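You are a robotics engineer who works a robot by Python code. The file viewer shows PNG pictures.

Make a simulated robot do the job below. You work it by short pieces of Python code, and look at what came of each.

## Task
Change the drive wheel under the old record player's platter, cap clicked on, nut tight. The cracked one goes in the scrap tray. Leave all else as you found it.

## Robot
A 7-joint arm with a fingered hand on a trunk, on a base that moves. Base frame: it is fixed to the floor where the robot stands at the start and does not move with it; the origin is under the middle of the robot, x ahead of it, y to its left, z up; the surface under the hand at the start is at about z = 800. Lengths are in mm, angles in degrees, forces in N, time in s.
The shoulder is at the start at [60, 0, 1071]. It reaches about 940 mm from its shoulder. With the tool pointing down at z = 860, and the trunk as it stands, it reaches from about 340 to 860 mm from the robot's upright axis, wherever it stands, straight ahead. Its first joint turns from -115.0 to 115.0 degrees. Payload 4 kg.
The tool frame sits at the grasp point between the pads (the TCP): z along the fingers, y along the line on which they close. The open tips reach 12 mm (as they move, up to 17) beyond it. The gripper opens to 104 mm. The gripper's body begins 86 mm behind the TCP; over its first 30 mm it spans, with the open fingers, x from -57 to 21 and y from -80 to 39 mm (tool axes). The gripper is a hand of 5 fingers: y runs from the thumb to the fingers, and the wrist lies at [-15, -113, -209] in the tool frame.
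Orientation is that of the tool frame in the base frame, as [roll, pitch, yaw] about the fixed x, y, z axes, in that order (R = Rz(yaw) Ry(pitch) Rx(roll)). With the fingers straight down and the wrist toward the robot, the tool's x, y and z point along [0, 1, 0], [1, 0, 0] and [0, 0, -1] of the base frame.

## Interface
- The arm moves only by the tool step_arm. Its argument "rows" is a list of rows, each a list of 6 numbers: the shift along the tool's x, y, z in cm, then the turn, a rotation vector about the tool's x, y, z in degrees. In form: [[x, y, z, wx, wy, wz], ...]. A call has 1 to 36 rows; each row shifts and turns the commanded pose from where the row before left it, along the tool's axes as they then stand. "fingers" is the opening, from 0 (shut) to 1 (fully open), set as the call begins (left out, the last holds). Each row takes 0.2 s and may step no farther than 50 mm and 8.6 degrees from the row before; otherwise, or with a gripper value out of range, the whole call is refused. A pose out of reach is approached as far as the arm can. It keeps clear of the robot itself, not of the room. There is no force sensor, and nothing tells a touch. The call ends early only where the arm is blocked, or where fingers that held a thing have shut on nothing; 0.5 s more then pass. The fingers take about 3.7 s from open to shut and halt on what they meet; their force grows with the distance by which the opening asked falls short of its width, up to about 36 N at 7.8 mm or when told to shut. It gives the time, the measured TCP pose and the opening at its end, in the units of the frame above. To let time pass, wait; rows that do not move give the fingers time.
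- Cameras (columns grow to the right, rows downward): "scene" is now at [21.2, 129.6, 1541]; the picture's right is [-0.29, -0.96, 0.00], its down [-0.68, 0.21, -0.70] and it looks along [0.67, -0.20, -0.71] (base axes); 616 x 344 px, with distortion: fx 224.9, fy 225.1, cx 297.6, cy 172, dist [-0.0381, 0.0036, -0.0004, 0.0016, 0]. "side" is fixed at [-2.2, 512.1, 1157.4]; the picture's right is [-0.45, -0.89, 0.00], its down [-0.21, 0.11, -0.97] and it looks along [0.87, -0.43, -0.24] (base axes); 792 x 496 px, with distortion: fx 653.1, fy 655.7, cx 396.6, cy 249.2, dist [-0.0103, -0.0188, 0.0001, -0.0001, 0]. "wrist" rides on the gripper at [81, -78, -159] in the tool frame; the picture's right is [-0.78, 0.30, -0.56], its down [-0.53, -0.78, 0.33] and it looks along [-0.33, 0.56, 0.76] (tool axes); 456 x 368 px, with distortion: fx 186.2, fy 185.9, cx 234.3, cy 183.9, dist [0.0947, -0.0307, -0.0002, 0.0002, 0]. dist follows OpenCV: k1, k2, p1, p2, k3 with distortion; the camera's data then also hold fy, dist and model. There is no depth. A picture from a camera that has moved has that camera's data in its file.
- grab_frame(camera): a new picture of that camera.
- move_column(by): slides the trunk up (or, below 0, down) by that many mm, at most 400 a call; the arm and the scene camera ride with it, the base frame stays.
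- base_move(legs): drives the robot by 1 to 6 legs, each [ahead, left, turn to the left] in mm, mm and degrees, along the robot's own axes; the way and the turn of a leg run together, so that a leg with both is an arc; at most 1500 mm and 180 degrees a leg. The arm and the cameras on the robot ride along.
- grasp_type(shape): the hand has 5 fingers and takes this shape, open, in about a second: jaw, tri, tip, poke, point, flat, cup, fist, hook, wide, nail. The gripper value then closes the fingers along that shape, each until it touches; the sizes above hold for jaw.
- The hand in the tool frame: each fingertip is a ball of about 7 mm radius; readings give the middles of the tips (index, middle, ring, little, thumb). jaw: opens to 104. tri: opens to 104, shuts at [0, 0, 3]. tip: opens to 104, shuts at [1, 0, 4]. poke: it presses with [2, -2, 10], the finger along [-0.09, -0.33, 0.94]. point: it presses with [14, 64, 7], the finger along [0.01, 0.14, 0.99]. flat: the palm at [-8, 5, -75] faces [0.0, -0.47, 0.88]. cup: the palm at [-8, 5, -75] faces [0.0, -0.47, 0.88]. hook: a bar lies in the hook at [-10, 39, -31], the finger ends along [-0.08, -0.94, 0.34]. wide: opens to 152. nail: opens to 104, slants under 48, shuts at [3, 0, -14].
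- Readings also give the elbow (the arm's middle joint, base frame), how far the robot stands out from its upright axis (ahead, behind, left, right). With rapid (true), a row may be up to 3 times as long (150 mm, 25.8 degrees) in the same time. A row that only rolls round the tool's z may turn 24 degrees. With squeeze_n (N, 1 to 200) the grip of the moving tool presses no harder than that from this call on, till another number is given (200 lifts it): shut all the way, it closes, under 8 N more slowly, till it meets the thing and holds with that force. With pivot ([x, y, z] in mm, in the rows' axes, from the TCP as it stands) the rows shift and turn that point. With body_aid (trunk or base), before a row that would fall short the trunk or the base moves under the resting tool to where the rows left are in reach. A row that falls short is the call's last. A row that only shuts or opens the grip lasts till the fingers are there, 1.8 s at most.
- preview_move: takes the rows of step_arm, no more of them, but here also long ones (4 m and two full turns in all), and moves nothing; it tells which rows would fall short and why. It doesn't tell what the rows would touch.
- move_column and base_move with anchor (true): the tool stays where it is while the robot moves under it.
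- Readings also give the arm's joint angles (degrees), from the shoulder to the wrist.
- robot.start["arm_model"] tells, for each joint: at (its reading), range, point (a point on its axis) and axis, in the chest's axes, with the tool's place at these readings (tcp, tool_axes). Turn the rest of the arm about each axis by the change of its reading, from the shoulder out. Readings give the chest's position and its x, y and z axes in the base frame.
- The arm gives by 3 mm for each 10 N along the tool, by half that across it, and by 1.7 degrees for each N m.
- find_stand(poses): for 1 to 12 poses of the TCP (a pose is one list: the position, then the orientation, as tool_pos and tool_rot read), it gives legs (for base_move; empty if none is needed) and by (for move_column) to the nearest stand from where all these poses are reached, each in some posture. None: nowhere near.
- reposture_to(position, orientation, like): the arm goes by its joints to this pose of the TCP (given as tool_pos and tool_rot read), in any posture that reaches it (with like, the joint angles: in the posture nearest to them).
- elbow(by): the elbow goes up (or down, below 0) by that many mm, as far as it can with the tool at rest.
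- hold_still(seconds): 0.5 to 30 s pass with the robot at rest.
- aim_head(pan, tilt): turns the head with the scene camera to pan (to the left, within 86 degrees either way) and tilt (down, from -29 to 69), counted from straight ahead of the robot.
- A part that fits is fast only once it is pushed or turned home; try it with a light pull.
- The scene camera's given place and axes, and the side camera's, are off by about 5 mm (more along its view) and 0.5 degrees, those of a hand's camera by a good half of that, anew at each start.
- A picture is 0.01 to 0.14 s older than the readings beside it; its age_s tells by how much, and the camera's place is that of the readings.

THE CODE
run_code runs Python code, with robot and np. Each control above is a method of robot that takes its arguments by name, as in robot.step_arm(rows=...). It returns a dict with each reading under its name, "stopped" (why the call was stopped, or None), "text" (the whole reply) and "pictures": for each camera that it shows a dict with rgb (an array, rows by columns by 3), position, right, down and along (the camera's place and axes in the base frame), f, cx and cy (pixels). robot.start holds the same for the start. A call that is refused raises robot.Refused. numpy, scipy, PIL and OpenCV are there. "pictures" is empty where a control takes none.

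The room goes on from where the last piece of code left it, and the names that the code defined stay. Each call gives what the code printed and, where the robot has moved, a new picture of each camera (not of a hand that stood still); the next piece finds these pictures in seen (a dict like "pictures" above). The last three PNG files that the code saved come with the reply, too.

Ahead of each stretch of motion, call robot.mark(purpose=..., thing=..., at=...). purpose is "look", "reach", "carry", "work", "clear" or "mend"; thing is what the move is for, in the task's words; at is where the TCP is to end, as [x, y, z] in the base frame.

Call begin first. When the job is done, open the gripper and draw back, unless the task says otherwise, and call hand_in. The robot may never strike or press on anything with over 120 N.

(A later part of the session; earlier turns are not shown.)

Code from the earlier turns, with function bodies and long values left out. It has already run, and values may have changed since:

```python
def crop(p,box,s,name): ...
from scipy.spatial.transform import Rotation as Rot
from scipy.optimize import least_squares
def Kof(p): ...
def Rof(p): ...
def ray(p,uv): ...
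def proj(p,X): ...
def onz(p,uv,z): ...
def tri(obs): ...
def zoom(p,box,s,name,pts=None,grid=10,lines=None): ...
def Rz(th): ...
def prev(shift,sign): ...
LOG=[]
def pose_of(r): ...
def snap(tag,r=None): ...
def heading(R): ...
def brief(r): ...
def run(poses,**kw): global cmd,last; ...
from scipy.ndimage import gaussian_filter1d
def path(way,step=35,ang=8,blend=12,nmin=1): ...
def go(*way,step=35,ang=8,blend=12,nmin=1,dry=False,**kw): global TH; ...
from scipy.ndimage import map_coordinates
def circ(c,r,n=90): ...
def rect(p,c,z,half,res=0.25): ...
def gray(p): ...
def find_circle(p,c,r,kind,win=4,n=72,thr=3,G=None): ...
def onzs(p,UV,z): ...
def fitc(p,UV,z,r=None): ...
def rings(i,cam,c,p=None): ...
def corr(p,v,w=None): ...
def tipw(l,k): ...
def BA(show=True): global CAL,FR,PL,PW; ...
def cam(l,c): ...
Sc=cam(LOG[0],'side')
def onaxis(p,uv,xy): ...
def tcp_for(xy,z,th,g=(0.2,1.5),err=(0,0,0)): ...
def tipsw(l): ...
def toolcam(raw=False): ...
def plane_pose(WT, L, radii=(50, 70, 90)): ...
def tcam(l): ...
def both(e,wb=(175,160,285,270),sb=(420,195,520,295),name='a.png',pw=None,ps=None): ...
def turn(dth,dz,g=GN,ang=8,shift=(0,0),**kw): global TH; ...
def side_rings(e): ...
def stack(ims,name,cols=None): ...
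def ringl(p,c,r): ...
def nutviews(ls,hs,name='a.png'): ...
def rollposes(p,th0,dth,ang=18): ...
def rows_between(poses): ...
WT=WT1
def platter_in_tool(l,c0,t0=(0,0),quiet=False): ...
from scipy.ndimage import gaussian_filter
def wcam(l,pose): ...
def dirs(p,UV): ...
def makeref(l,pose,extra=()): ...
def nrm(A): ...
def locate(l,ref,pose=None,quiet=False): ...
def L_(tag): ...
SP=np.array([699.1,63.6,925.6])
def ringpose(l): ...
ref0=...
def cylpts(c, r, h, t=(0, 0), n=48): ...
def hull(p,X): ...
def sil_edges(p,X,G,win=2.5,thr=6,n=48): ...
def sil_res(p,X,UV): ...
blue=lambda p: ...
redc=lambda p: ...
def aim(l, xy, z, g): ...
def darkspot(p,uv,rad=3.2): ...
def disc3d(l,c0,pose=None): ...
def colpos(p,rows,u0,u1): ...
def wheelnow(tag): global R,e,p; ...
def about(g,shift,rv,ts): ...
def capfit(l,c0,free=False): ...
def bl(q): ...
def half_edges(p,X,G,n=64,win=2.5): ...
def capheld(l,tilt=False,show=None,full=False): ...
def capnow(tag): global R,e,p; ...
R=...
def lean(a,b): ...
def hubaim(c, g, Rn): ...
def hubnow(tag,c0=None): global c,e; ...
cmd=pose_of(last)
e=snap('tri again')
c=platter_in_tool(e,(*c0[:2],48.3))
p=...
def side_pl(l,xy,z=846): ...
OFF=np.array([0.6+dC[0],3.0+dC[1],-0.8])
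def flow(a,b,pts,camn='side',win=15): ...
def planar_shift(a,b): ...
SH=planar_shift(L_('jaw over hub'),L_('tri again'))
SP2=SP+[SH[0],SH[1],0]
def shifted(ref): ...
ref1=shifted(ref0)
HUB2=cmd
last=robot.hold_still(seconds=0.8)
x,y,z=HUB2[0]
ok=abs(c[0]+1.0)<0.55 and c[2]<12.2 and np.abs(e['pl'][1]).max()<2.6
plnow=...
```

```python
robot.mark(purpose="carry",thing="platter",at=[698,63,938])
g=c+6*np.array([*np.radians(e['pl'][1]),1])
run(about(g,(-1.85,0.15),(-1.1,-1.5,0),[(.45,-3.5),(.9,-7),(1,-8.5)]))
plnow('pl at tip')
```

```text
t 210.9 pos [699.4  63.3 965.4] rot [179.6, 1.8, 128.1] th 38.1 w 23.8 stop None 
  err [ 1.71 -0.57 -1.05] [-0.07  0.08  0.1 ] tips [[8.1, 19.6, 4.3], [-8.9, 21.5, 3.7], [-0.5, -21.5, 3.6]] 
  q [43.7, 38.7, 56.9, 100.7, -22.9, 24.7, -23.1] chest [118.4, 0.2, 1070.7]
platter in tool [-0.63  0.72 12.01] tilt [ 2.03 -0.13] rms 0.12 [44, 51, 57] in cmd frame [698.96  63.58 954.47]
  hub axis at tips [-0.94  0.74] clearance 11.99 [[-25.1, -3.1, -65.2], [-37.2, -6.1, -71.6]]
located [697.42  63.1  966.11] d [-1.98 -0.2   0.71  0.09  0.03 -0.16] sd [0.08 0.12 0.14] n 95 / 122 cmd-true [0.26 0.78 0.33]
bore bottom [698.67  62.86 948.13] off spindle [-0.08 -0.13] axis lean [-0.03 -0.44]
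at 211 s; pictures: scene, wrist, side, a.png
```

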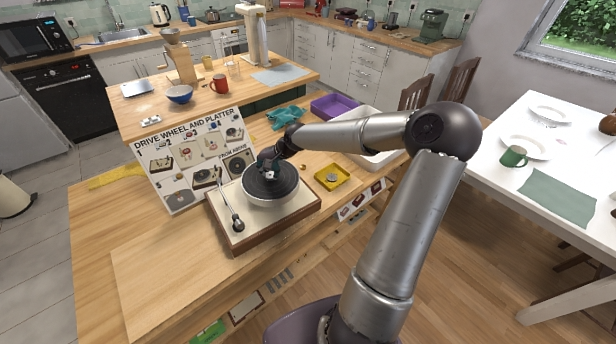

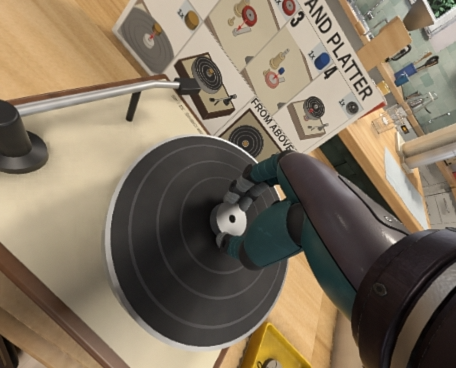

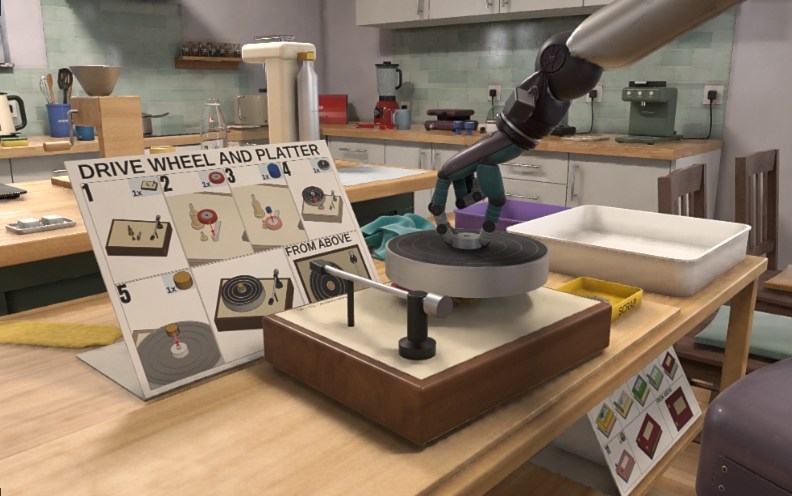

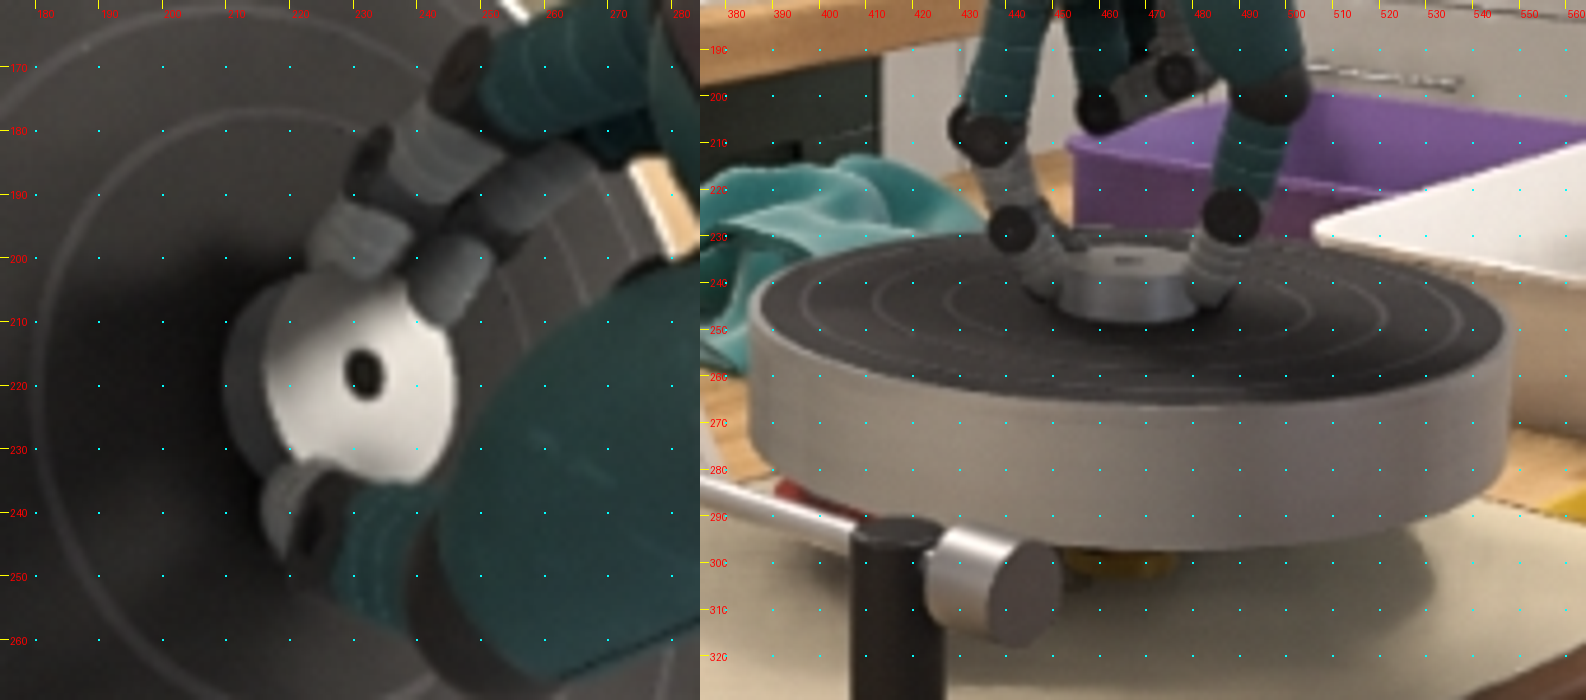

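```python
c0=cmd[0]
run([(c0+[0.05,0.1,d],cmd[1]) for d in (-1.2,-3,-5.5,-8)])
plnow('pl start')
```

```text
t 212.1 pos [697.8  62.6 959.2] rot [179.5, 1.9, 128.1] th 38.1 w 23.9 stop None 
  err [ 0.06 -1.37  0.75] [-0.09 -0.06  0.11] tips [[8.1, 19.6, 4.3], [-8.9, 21.5, 3.7], [0.2, -21.8, 2.4]] 
  q [43.1, 39.0, 56.1, 101.2, -23.3, 23.6, -22.9] chest [118.5, -0.0, 1070.8]
platter in tool [-0.33  0.56 12.01] tilt [0.96 0.  ] rms 0.12 [43, 52, 57] in cmd frame [698.7   63.83 946.46]
  hub axis at tips [-0.47  0.56] clearance 12.00 [[-25.1, -3.1, -65.2], [-37.2, -6.1, -71.6]]
located [697.12  63.51 959.68] d [-0.68  0.91  0.48  0.06  0.07 -0.16] sd [0.08 0.12 0.14] n 92 / 122 cmd-true [ 0.62  0.46 -1.24]
bore bottom [698.18  63.32 941.7 ] off spindle [-0.57  0.34] axis lean [-0.91  0.37]
at 212 s; pictures: scene, wrist, side, a.png
```

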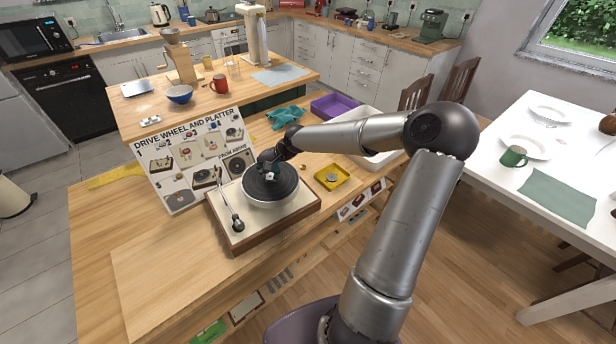

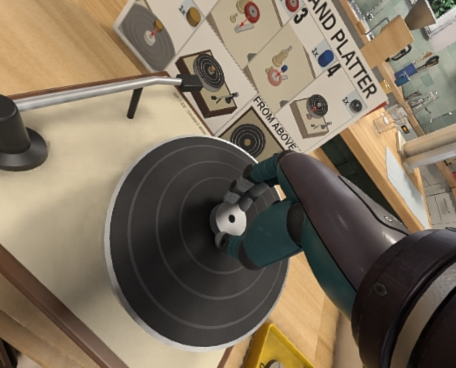

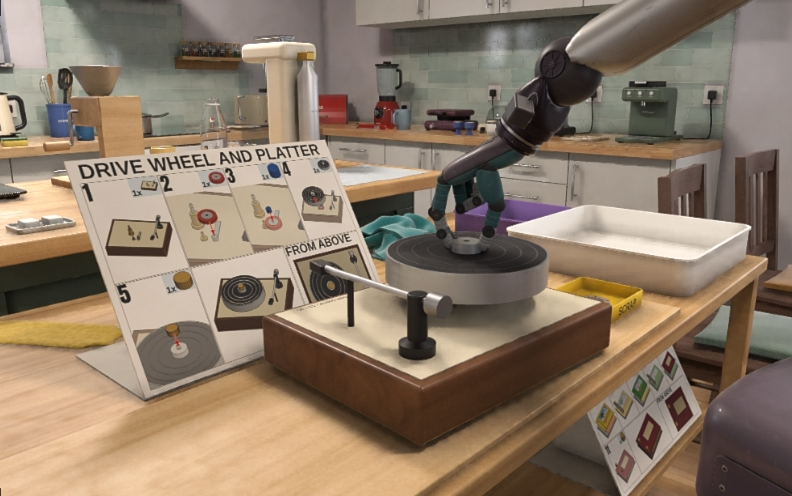

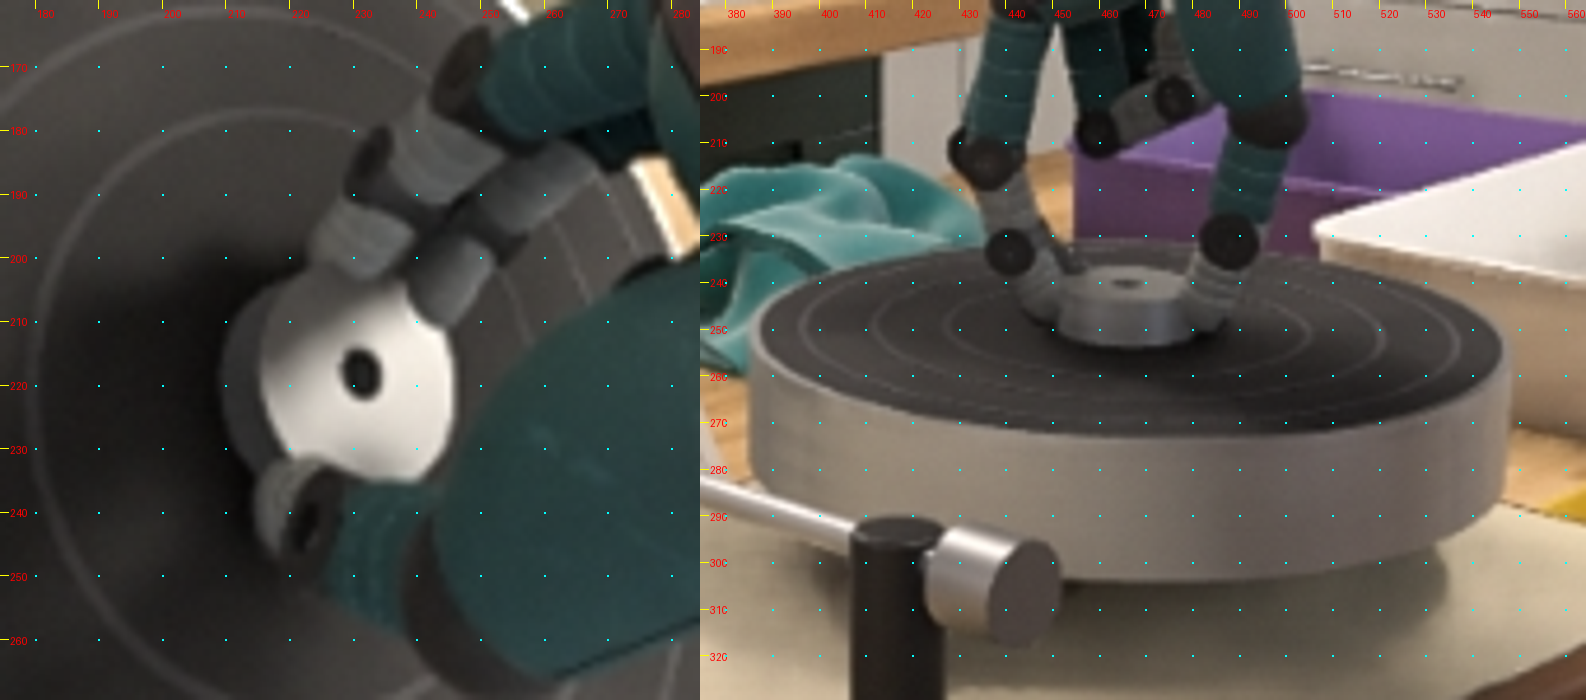

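```python
run(about(c,(0.45,-0.25),(0.5,1.0,0),[(.4,-2.5),(.8,-5.5),(1,-8.5),(1,-11.5),(1,-14.5),(1,-17.5),(1,-20),(1,-21.8),(1,-22.6)]))
plnow('pl seated')
```

```text
t 213.9 pos [698.5  63.2 937.6] rot [179.8, 1.0, 128.1] th 38.1 w 23.9 stop None 
  err [ 0.1  -0.42  1.74] [-0.06 -0.27  0.1 ] tips [[8.1, 19.6, 4.3], [-8.9, 21.5, 3.7], [0.8, -22.3, 2.5]] 
  q [41.7, 41.6, 54.0, 101.3, -24.1, 21.8, -23.1] chest [118.5, -0.0, 1070.7]
platter in tool [-0.31  0.44 12.01] tilt [ 0.72 -0.08] rms 0.13 [43, 53, 56] in cmd frame [699.05  63.52 923.86]
  hub axis at tips [-0.42  0.46] clearance 12.01 [[-25.1, -3.1, -65.2], [-37.2, -6.1, -71.6]]
located [697.93  63.59 937.67] d [-0.57  0.39  0.07  0.14  0.07 -0.14] sd [0.07 0.11 0.12] n 87 / 122 cmd-true [ 0.46  0.03 -1.8 ]
bore bottom [698.65  63.5  919.66] off spindle [-0.1   0.52] axis lean [-0.2  0. ]
at 214 s; pictures: scene, wrist, side, a.png
```

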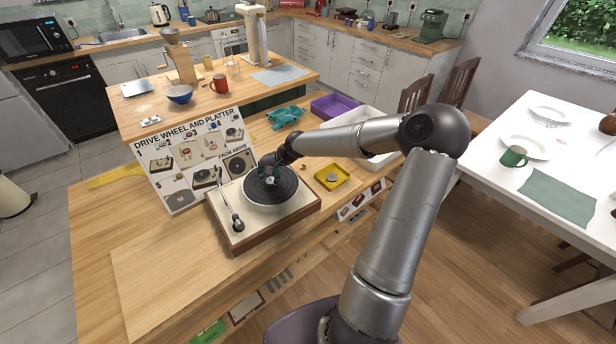

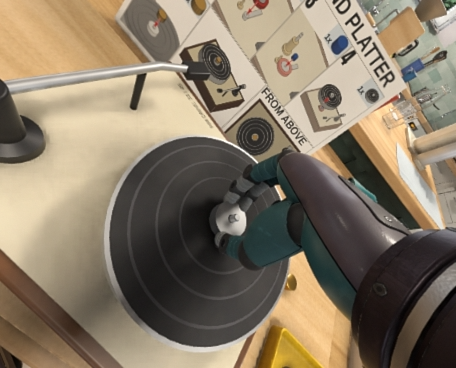

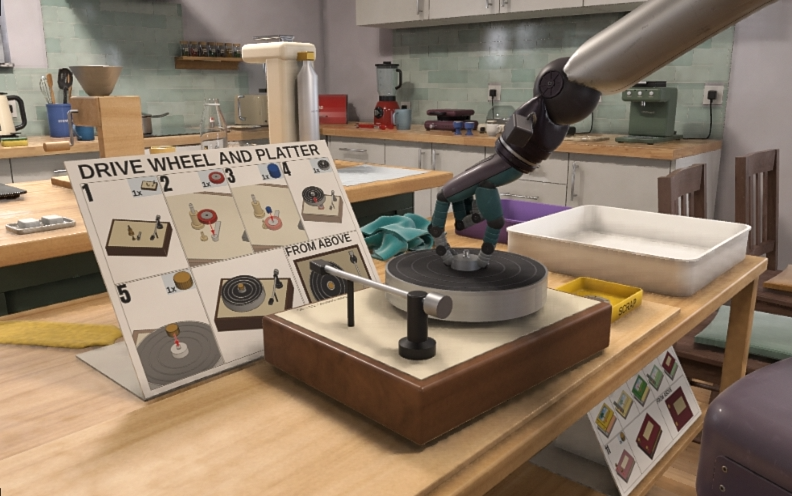

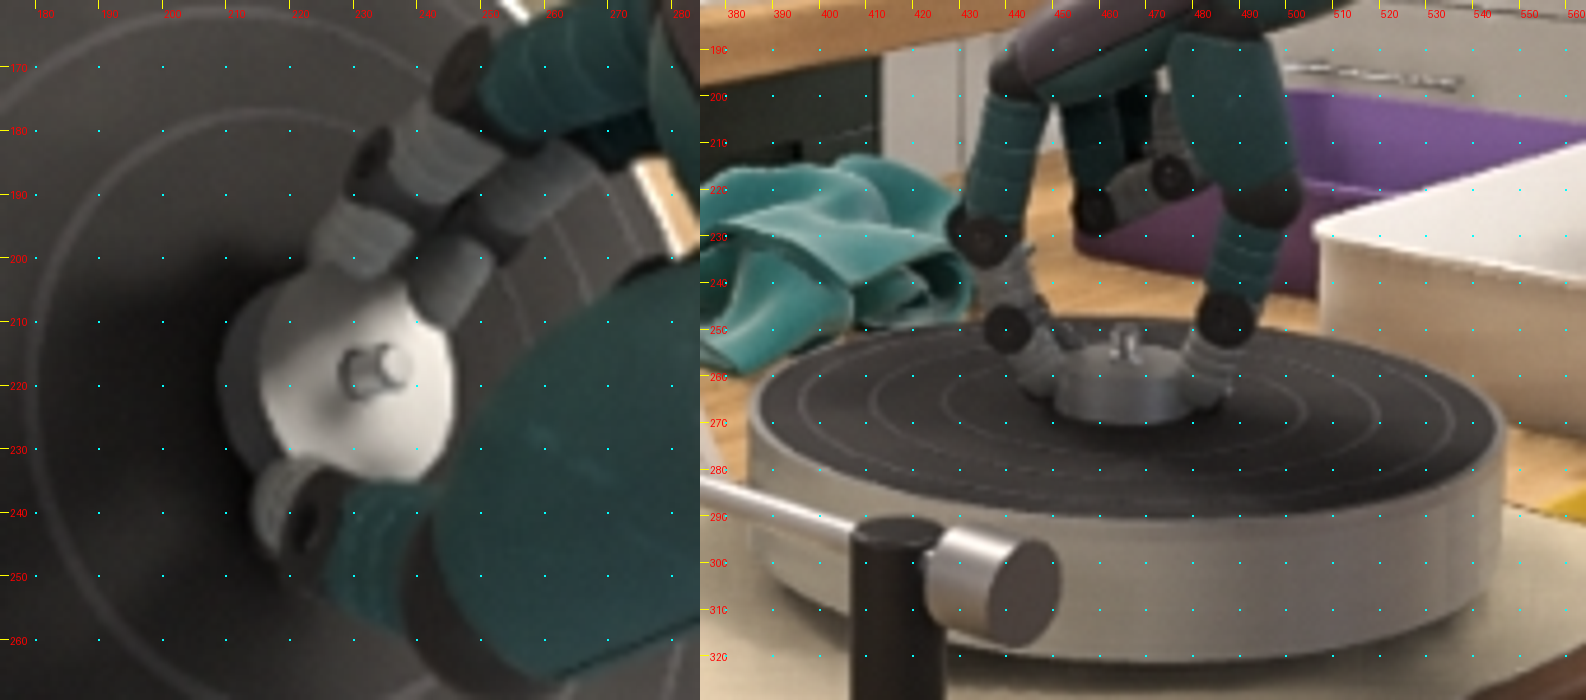

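```python
robot.mark(purpose="clear",thing="platter",at=[698,63,938])
t=cmd[0]+[0,0,1.5]
run([(t,cmd[1])]*5,fingers=0.45)
plnow('pl released'); TH=38
robot.mark(purpose="reach",thing="nut",at=[848,-110,823])
x,y,z=cmd[0]; NP=np.array([848.3,-110])
ps=path([(x,y,z,38),(x,y,985,38),(*NP,955,20),(*NP,843,20)],32,8,10)
run(ps+ps[-1:],fingers=0.45); TH=20
e=snap('over nut2')
zoom(e['wrist'],(185,180,265,260),9,'b.png',grid=5)
```

```text
t 215.5 pos [697.9  63.2 937.6] rot [179.7, 0.9, 128.1] th 38.1 w 47.7 stop None 
  err [-0.5  -0.42  0.24] [ 0.08 -0.29  0.1 ] tips [[7.9, 30.1, 4.0], [-9.3, 31.1, 4.6], [0.0, -31.8, 2.1]] 
  q [41.9, 41.7, 54.1, 101.4, -24.0, 21.8, -23.2] chest [118.7, -0.2, 1069.6]
platter in tool [-0.84  1.34 12.2 ] tilt [ 0.7  -0.33] rms 0.12 [38, 52, 56] in cmd frame [700.07  63.65 925.17]
  hub axis at tips [-0.94  1.39] clearance 12.18 [[-25.2, -6.6, -56.3], [-37.6, -9.8, -61.8]]
located [696.81  63.35 937.7 ] d [-1.09  0.15  0.1   0.07  0.07 -0.12] sd [0.07 0.11 0.12] n 87 / 122 cmd-true [ 1.59  0.27 -0.34]
bore bottom [698.53  63.4  919.52] off spindle [-0.22  0.42] axis lean [-0.03  0.11]
t 219.0 pos [ 847.2 -109.8  843. ] rot [179.9, 0.0, 110.3] th 20.3 w 47.7 stop None 
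  err [-1.1  0.2  0. ] [ 0.03 -0.09  0.3 ] tips [[7.9, 30.1, 4.0], [-9.3, 31.1, 4.6], [0.0, -31.8, 2.1]] 
  q [37.8, 67.0, 43.1, 64.9, -26.4, 28.6, -27.6] chest [119.6, -0.5, 1071.6]
at 219 s; pictures: scene, wrist, side, a.png, b.png
```

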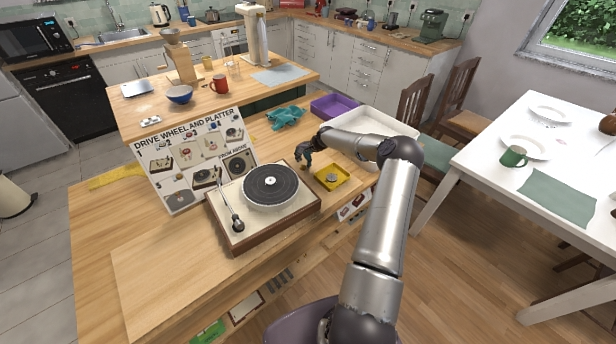

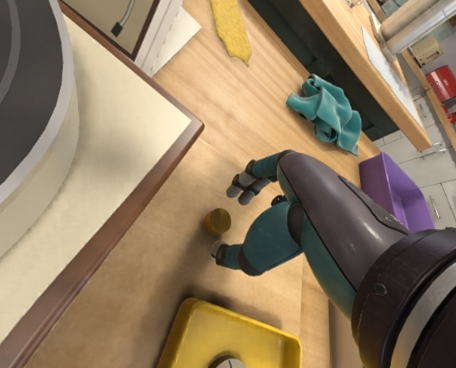

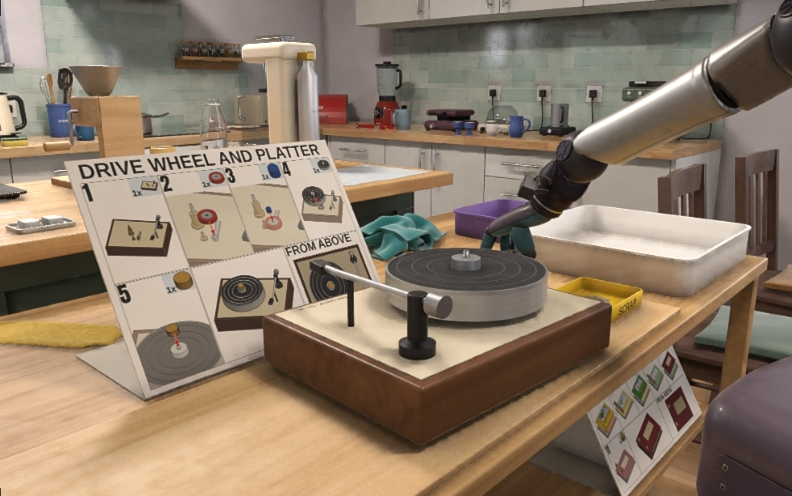

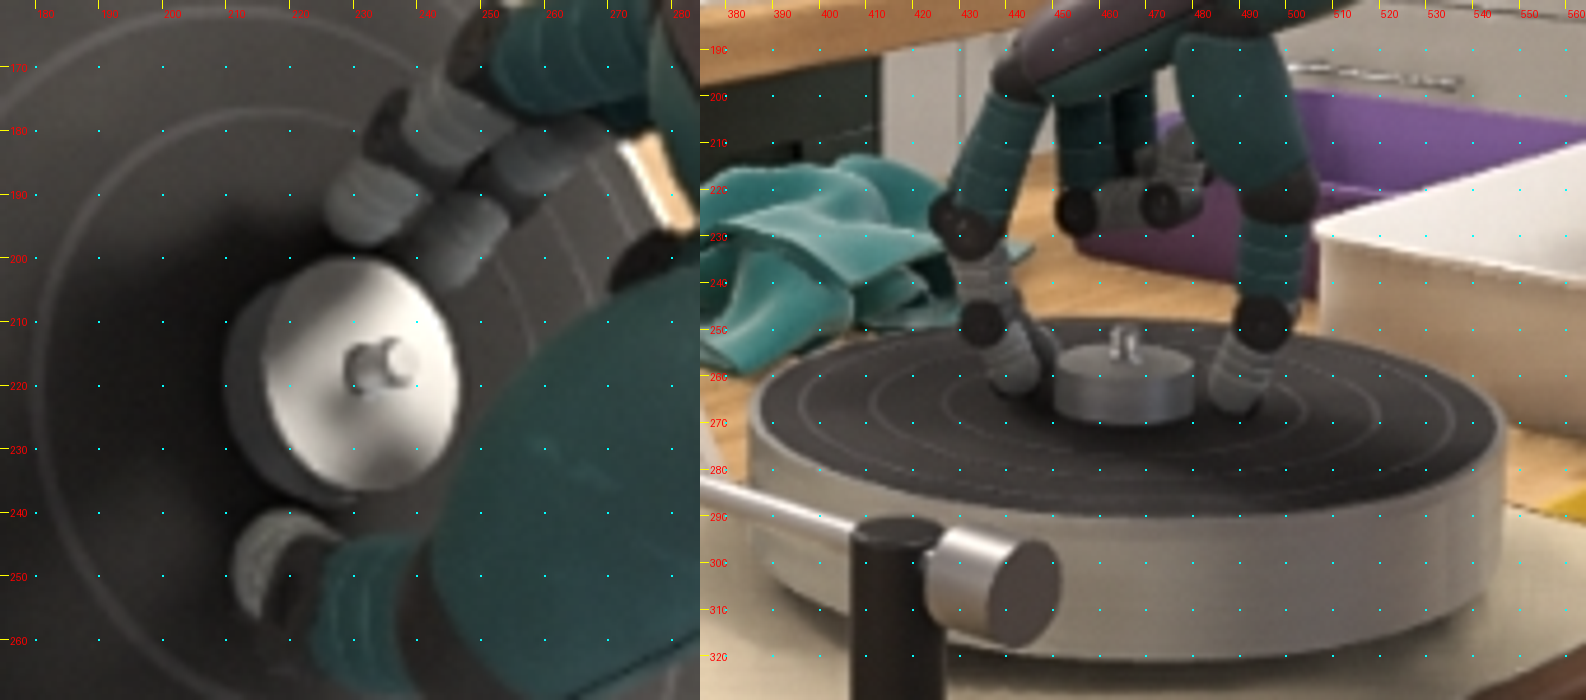

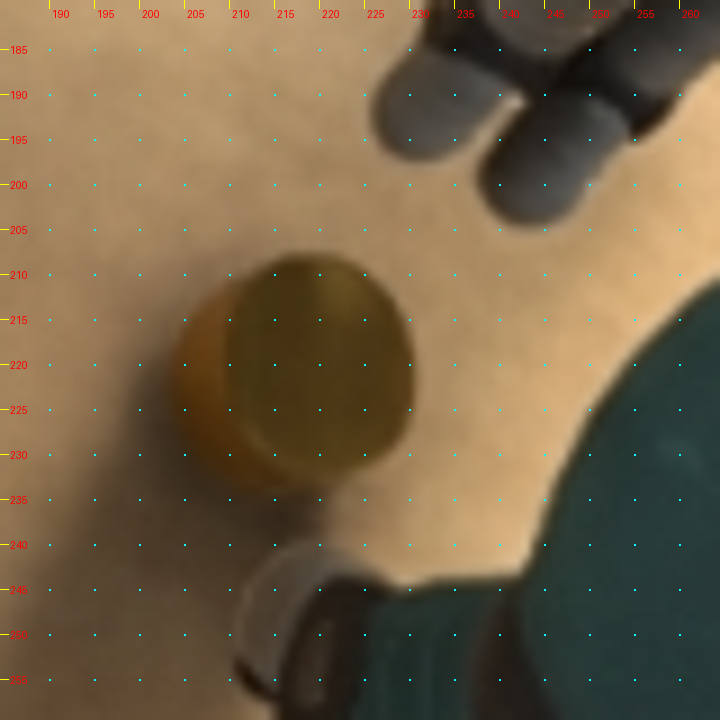

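```python
def brass(q): I=q['rgb'].astype(float); return (1-I[...,2]/((I[...,0]+I[...,1])/2+4))*100
def nutfit(l,z,c0=(0,0.6),held=False):
    q=tcam(l); x=np.array(c0,float)
    for it in range(3):
        E=half_edges(q,cylpts((*x,z),14,14),brass(q))
        if held: a=np.degrees(np.arctan2(*(E-proj(q,(*x,z))[0])[:,::-1].T)); E=E[((a>-5)&(a<50))|(a>150)|(a<-105)]
        f=lambda v:sil_res(q,cylpts((*v[:2],z),v[2],14),E); s=least_squares(f,[*x,14],loss='soft_l1',f_scale=.2); x=s.x[:2]
    print(l['tag'],'nut',s.x,'%.2f'%f(s.x).std(),len(E)); return x
nutfit(L_('nut released'),5.3); nutfit(L_('at nut'),25.93-20,(-1.5,1.5)); print(plane_pose(WT,L_('at nut')['rings'])[:2]); nutfit(L_('nut +1100'),5.3,held=True)
n=nutfit(e,26,(2.5,0))
p=cmd[0]+cmd[1]@np.array([n[0]+0.3,n[1]-0.8,19.6])
run([(p+[0,0,d],cmd[1]) for d in (16,10.5,5.5,2,0.5,0,0)],fingers=0.36)
e=snap('at nut2'); n=nutfit(e,6.4); zoom(e['wrist'],(190,180,270,260),9,'a.png',grid=5)
```

```text
nut released nut [ 1.38  0.59 13.93] 0.28 64
at nut nut [-1.16  1.37 13.79] 0.26 64
(array([-1.49,  1.48, 25.93]), array([-0.3 , -0.26]))
nut +1100 nut [-1.03  1.17 14.63] 0.21 29
over nut2 nut [ 2.07  0.92 13.69] 0.20 64
t 220.9 pos [ 847.1 -107.3  822.4] rot [179.9, 0.0, 110.3] th 20.3 w 38.1 stop None 
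  err [-0.5   0.43 -1.  ] [ 0.03 -0.09  0.3 ] tips [[7.9, 25.9, 4.2], [-9.0, 26.5, 3.6], [-0.2, -25.6, 2.1]] 
  q [37.1, 68.8, 42.2, 64.8, -26.7, 26.7, -27.7] chest [119.6, -0.5, 1071.6]
at nut2 nut [-0.34  0.29 14.13] 0.48 64
at 221 s; pictures: scene, wrist, side, a.png
```

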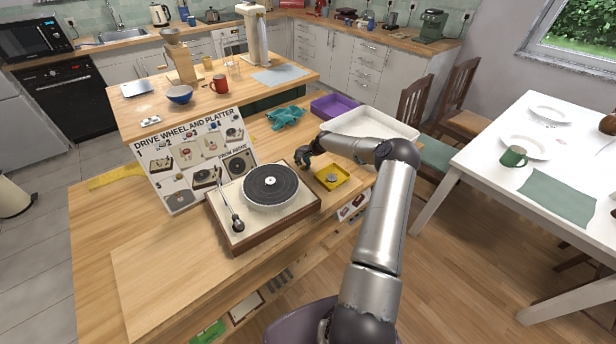

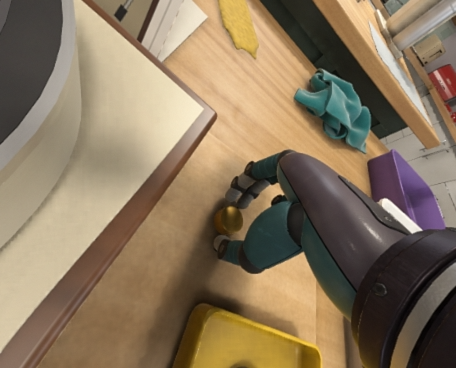

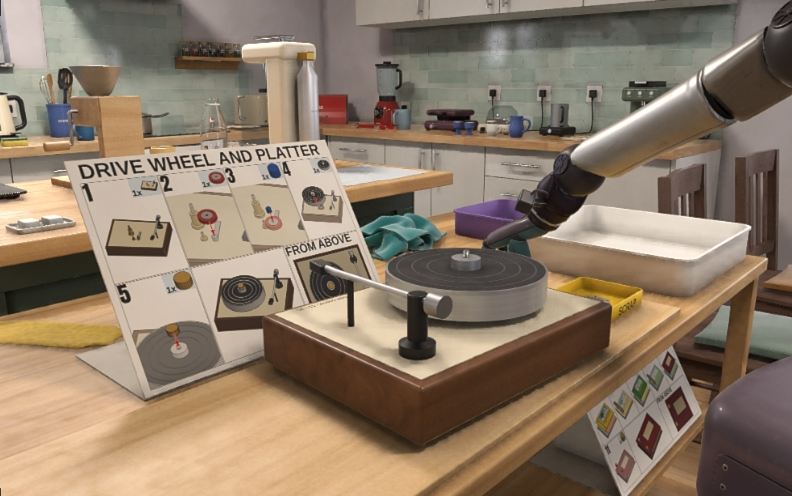

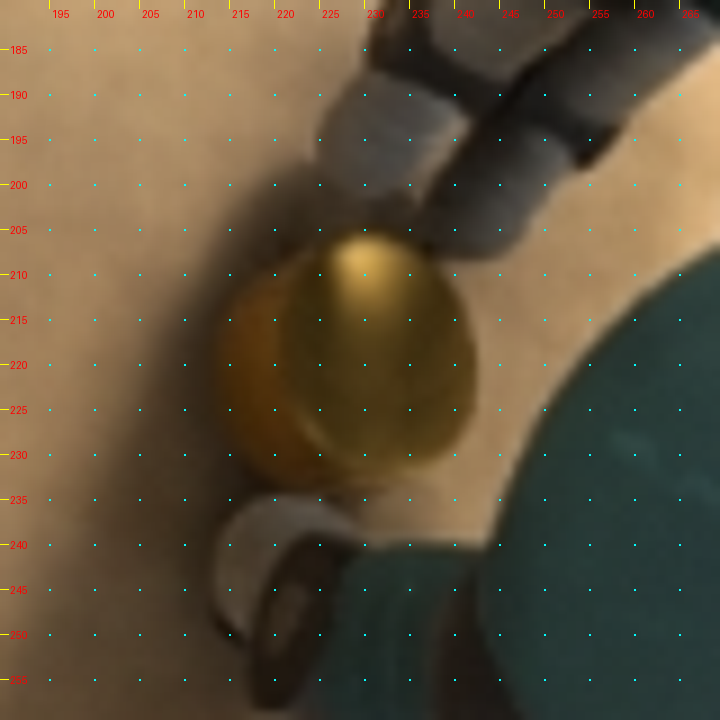

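```python
run([cmd],fingers=0,squeeze_n=12)
e1=snap('nut regripped'); assert last['width']>15
robot.mark(purpose="carry",thing="nut",at=[699,63,955])
x,y,z=cmd[0]; t=tcp_for((699.6,63.3),0,150,g=(-0.2,0.5))
ps=path([(x,y,z,20),(x,y,930,20),(x-10,y+10,985,40),(t[0],t[1],985,140),(t[0],t[1],966,150)],32,8,8)
print(len(ps),robot.preview_move(rows=rows_between([cmd]+ps))['text'][:120])
run(ps+ps[-1:]); TH=150
e=snap('nut over spindle'); c=platter_in_tool(e,(0,0.5,40))
both(e,wb=(195,185,265,255),sb=(435,210,495,270))
```

```text
t 222.6 pos [ 848.3 -107.   822.7] rot [179.9, 0.0, 110.3] th 20.3 w 19.2 stop None 
  err [ 0.7   0.73 -0.7 ] [ 0.03 -0.09  0.3 ] tips [[8.9, 13.2, 4.1], [-8.9, 16.7, 4.0], [1.8, -18.2, 2.5]] 
  q [37.0, 68.7, 42.2, 64.8, -26.7, 26.7, -27.6] chest [119.6, -0.5, 1071.6]
21 every row is in reach
fingertips at the last pose, as now bent (base frame): [[683.0, 63.0, 962.0], [689.0, 80.0, 962.0]
t 227.5 pos [700.   63.7 966.4] rot [179.9, 0.0, -120.0] th 150.0 w 18.6 stop None 
  err [0.07 0.82 0.4 ] [0.05 0.09 0.  ] tips [[7.6, 14.1, 4.0], [-8.9, 16.7, 4.0], [0.2, -18.4, 2.8]] 
  q [21.8, 70.9, 70.5, 49.2, -31.8, 109.6, -121.1] chest [118.9, 0.2, 1071.9]
platter in tool [ 0.65  0.75 41.49] tilt [-0.04 -0.36] rms 0.12 [50, 53, 56] in cmd frame [698.96  62.69 924.51]
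at 228 s; pictures: scene, wrist, side, a.png
```

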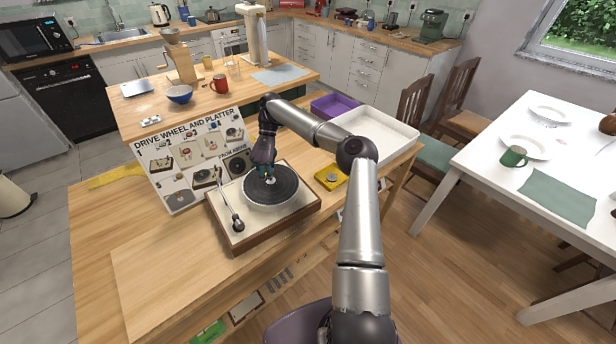

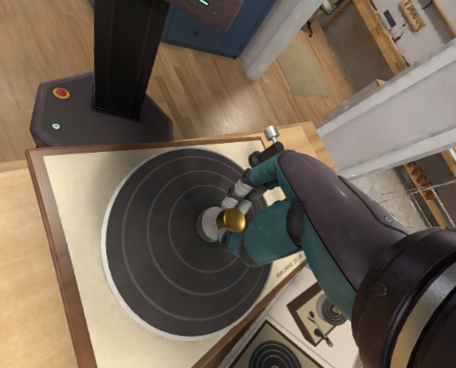

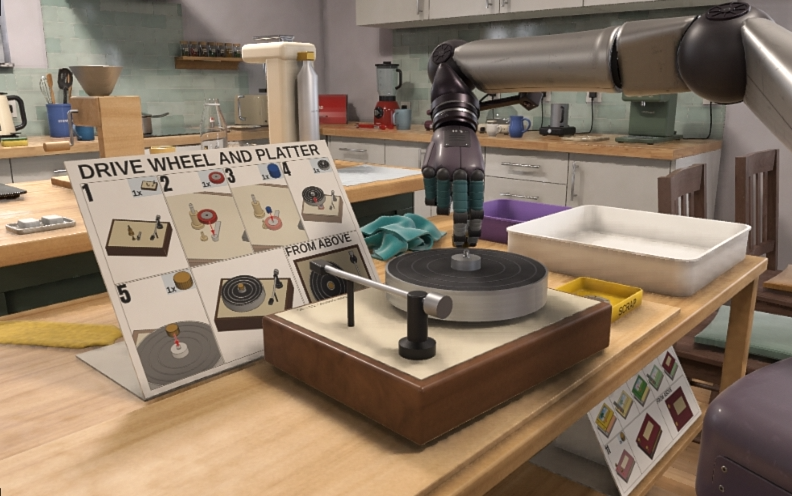

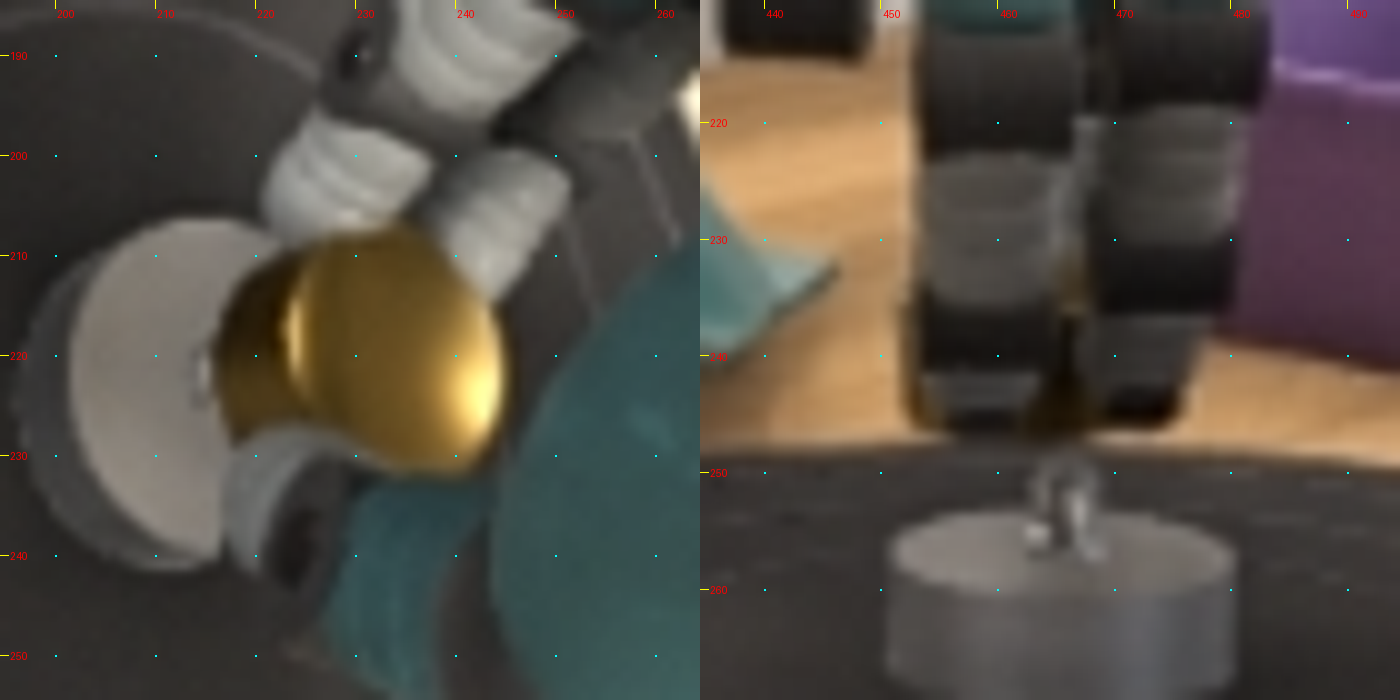

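```python
def nut3d(l,show=True):
    c,t=l['pl']; R=pose_of(l['r'])[1]; p=np.array([698.75,63.1,925.6])-R@c; q=tcam(l); s=cam(l,'side'); return p,R,q,s
p,R,q,s=nut3d(e)
Ew=np.array([(215.7,221),(216.6,215.5),(219,211.7),(217,227),(245.3,222),(244,216.5),(243.5,229),(238,232.4),(233.5,207),(228,207.4)])
x=np.array([-3,0,5.5])
for it in range(2):
    E=half_edges(q,cylpts(x,14,14),brass(q)); a=np.degrees(np.arctan2(*(E-proj(q,x)[0])[:,::-1].T)); E=E[((a>-20)&(a<65))|(a>155)|(a<-70)]
    Es=np.array([(451.7,238),(451.8,242),(465.5,246.6),(454,246.0)])
    f=lambda x:np.r_[sil_res(q,cylpts(x,14,14),E),2*sil_res(s,p+cylpts(x,14,14)@R.T,Es)]
    x=least_squares(f,x,loss='soft_l1',f_scale=.3).x; print(x,f(x).std(),f(x)[-4:])
X=cylpts(x,14,14,n=24)
stack([zoom(l['wrist'],(208,198,254,240),11,'a.png',pts=proj(q,X),grid=0) for l in (e1,e)]+[zoom(s,(442,222,488,264),11,'a.png',pts=proj(s,np.vstack([p+X@R.T,circ((698.75,63.1,947.4),4,10)])),grid=0)],'a.png')
```

```text
[-4.04  0.17  5.34] 0.4046590305618829 [-0.37 -0.72 -0.04  0.77]
[-4.34  0.17  5.25] 0.5680038619700347 [-0.84 -1.19  0.14  0.8 ]
at 228 s; pictures: a.png
```

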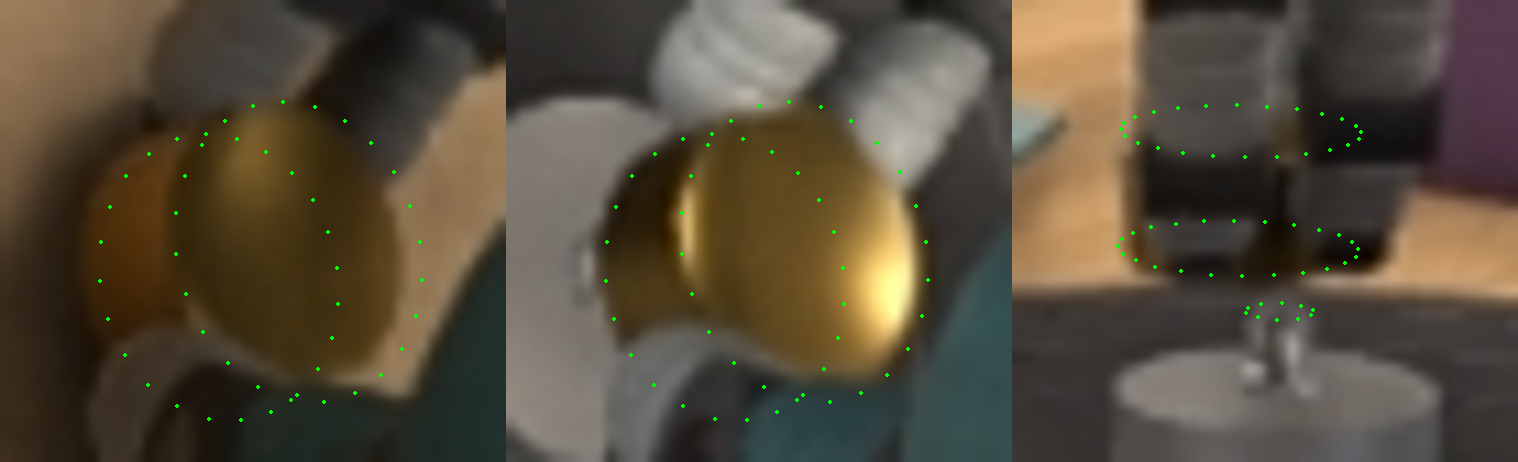

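```python
def nuttrack(l,ref):
    # in-hand shift of the nut between two hand pictures, px
    A=gaussian_filter(np.clip(brass(ref['wrist']),15,50),.7);B=gaussian_filter(np.clip(brass(l['wrist']),15,50),.7); V,U=np.mgrid[204:227,208:251]
    return least_squares(lambda d:(map_coordinates(B,[V+d[1],U+d[0]],order=3)-A[V,U]).ravel(),[.05,.05],loss='soft_l1',f_scale=2).x
NREF=e; GNUT=np.array([-3.8,0.3,5.8])
def nutnow(tag,z):
    global e,c
    e=snap(tag); c=platter_in_tool(e,(c[0],c[1],z)); t=np.radians(e['pl'][1]); print('  spindle axis at nut',c[:2]+t*(10-c[2]),'nut px shift',nuttrack(e,NREF))
    both(e,wb=(195,185,265,255),sb=(435,215,495,275))
t=cmd[0]+cmd[1]@np.array([4.45,0.6,5.7])
run([(cmd[0]+(t-cmd[0])*s,cmd[1]) for s in (.4,.85,1,1)],squeeze_n=9)
c=np.array([-3.8,.2,36]); nutnow('nut at tip',35.8)
```

```text
t 228.7 pos [696.1  60.3 959.7] rot [179.9, 0.0, -120.0] th 150.0 w 18.5 stop None 
  err [-1.09  0.98 -0.6 ] [0.05 0.09 0.  ] tips [[9.0, 13.2, 4.2], [-8.9, 16.7, 4.0], [0.2, -18.4, 2.8]] 
  q [22.8, 71.0, 70.3, 50.8, -31.9, 108.6, -121.2] chest [118.8, 0.2, 1071.9]
platter in tool [-4.28 -0.03 34.45] tilt [-0.07 -0.36] rms 0.10 [49, 52, 55] in cmd frame [699.36  63.02 925.85]
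  spindle axis at nut [-4.25  0.12] nut px shift [-0.04 -0.1 ]
at 229 s; pictures: scene, wrist, side, a.png
```

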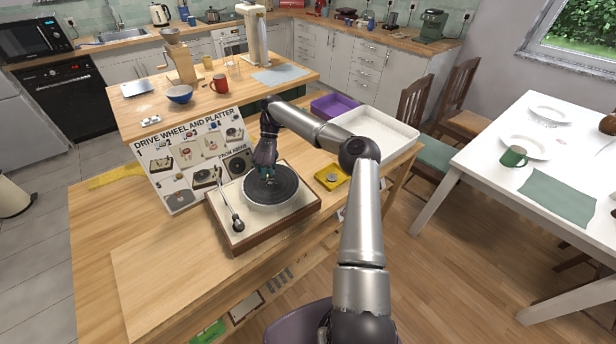

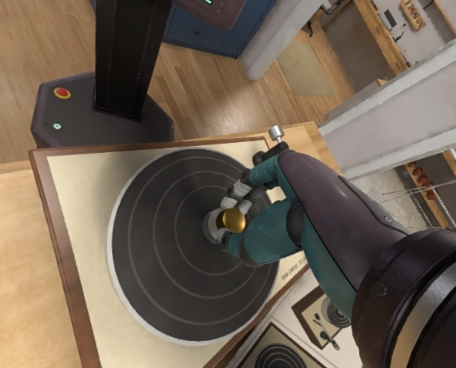

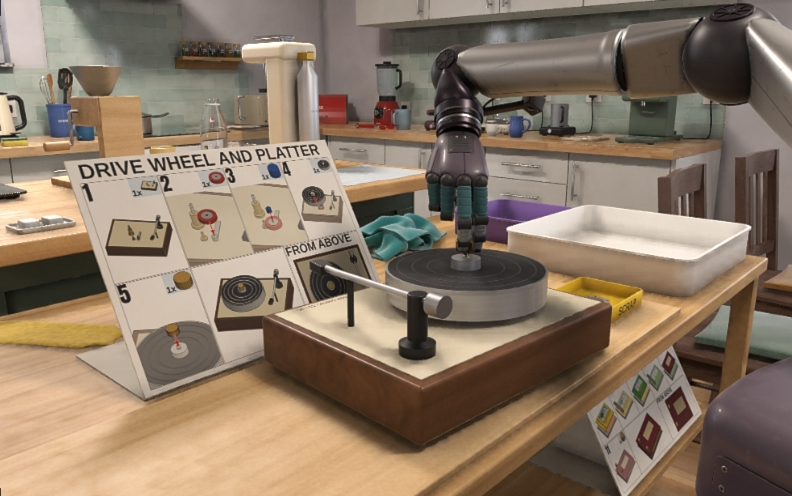

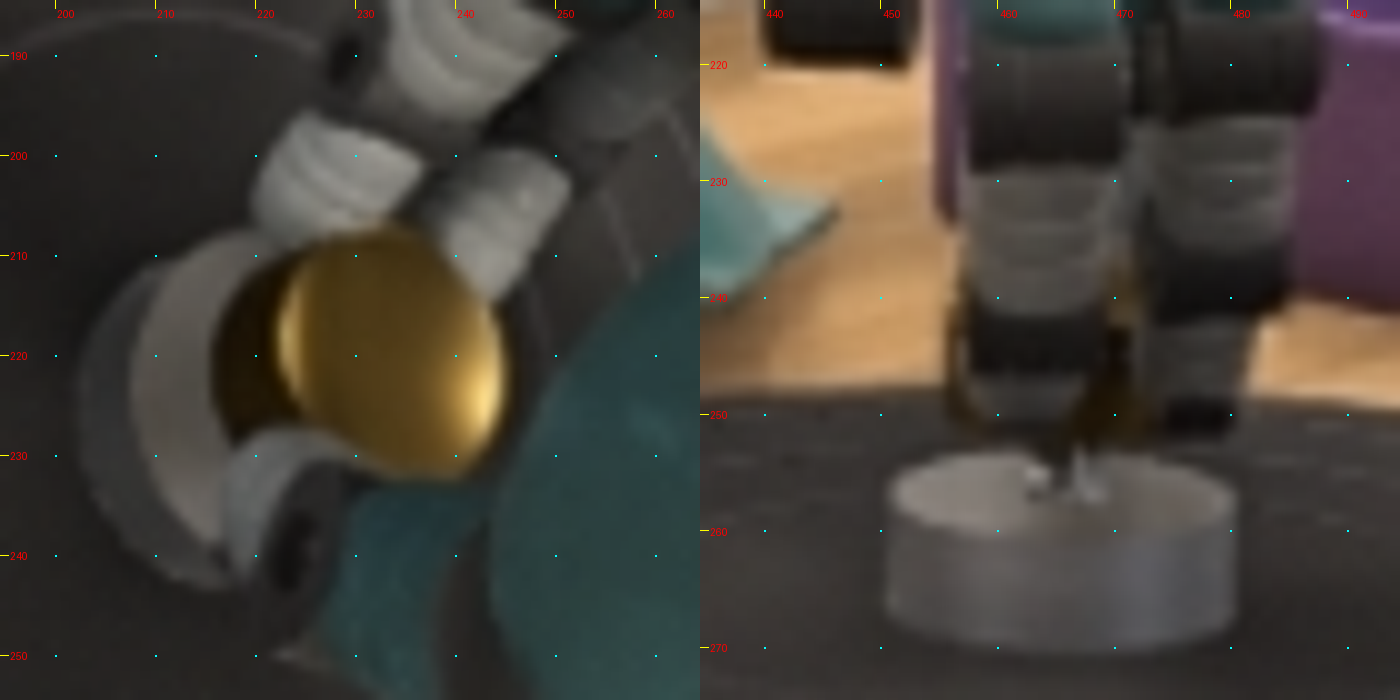

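```python
c0=cmd[0]+cmd[1]@np.array([-0.6,-0.15,0])
run([(c0+[0,0,d],cmd[1]) for d in (0,-1,-2.5,-4,-5.3,-6)])
nutnow('nut on',29.5)
```

```text
t 230.1 pos [696.8  60.6 954.7] rot [179.8, 0.0, -120.0] th 150.0 w 17.6 stop None 
  err [-0.82  0.83  0.4 ] [0.1  0.17 0.  ] tips [[9.0, 13.2, 4.2], [-8.9, 16.7, 4.0], [-0.4, -19.2, 2.4]] 
  q [22.8, 71.4, 70.0, 51.0, -32.0, 108.1, -121.4] chest [118.9, 0.1, 1071.9]
platter in tool [-3.78  0.01 28.79] tilt [-0.  -0.4] rms 0.10 [48, 53, 57] in cmd frame [699.5   63.04 925.51]
  spindle axis at nut [-3.78  0.14] nut px shift [-0.1  -0.12]
at 230 s; pictures: scene, wrist, side, a.png
```

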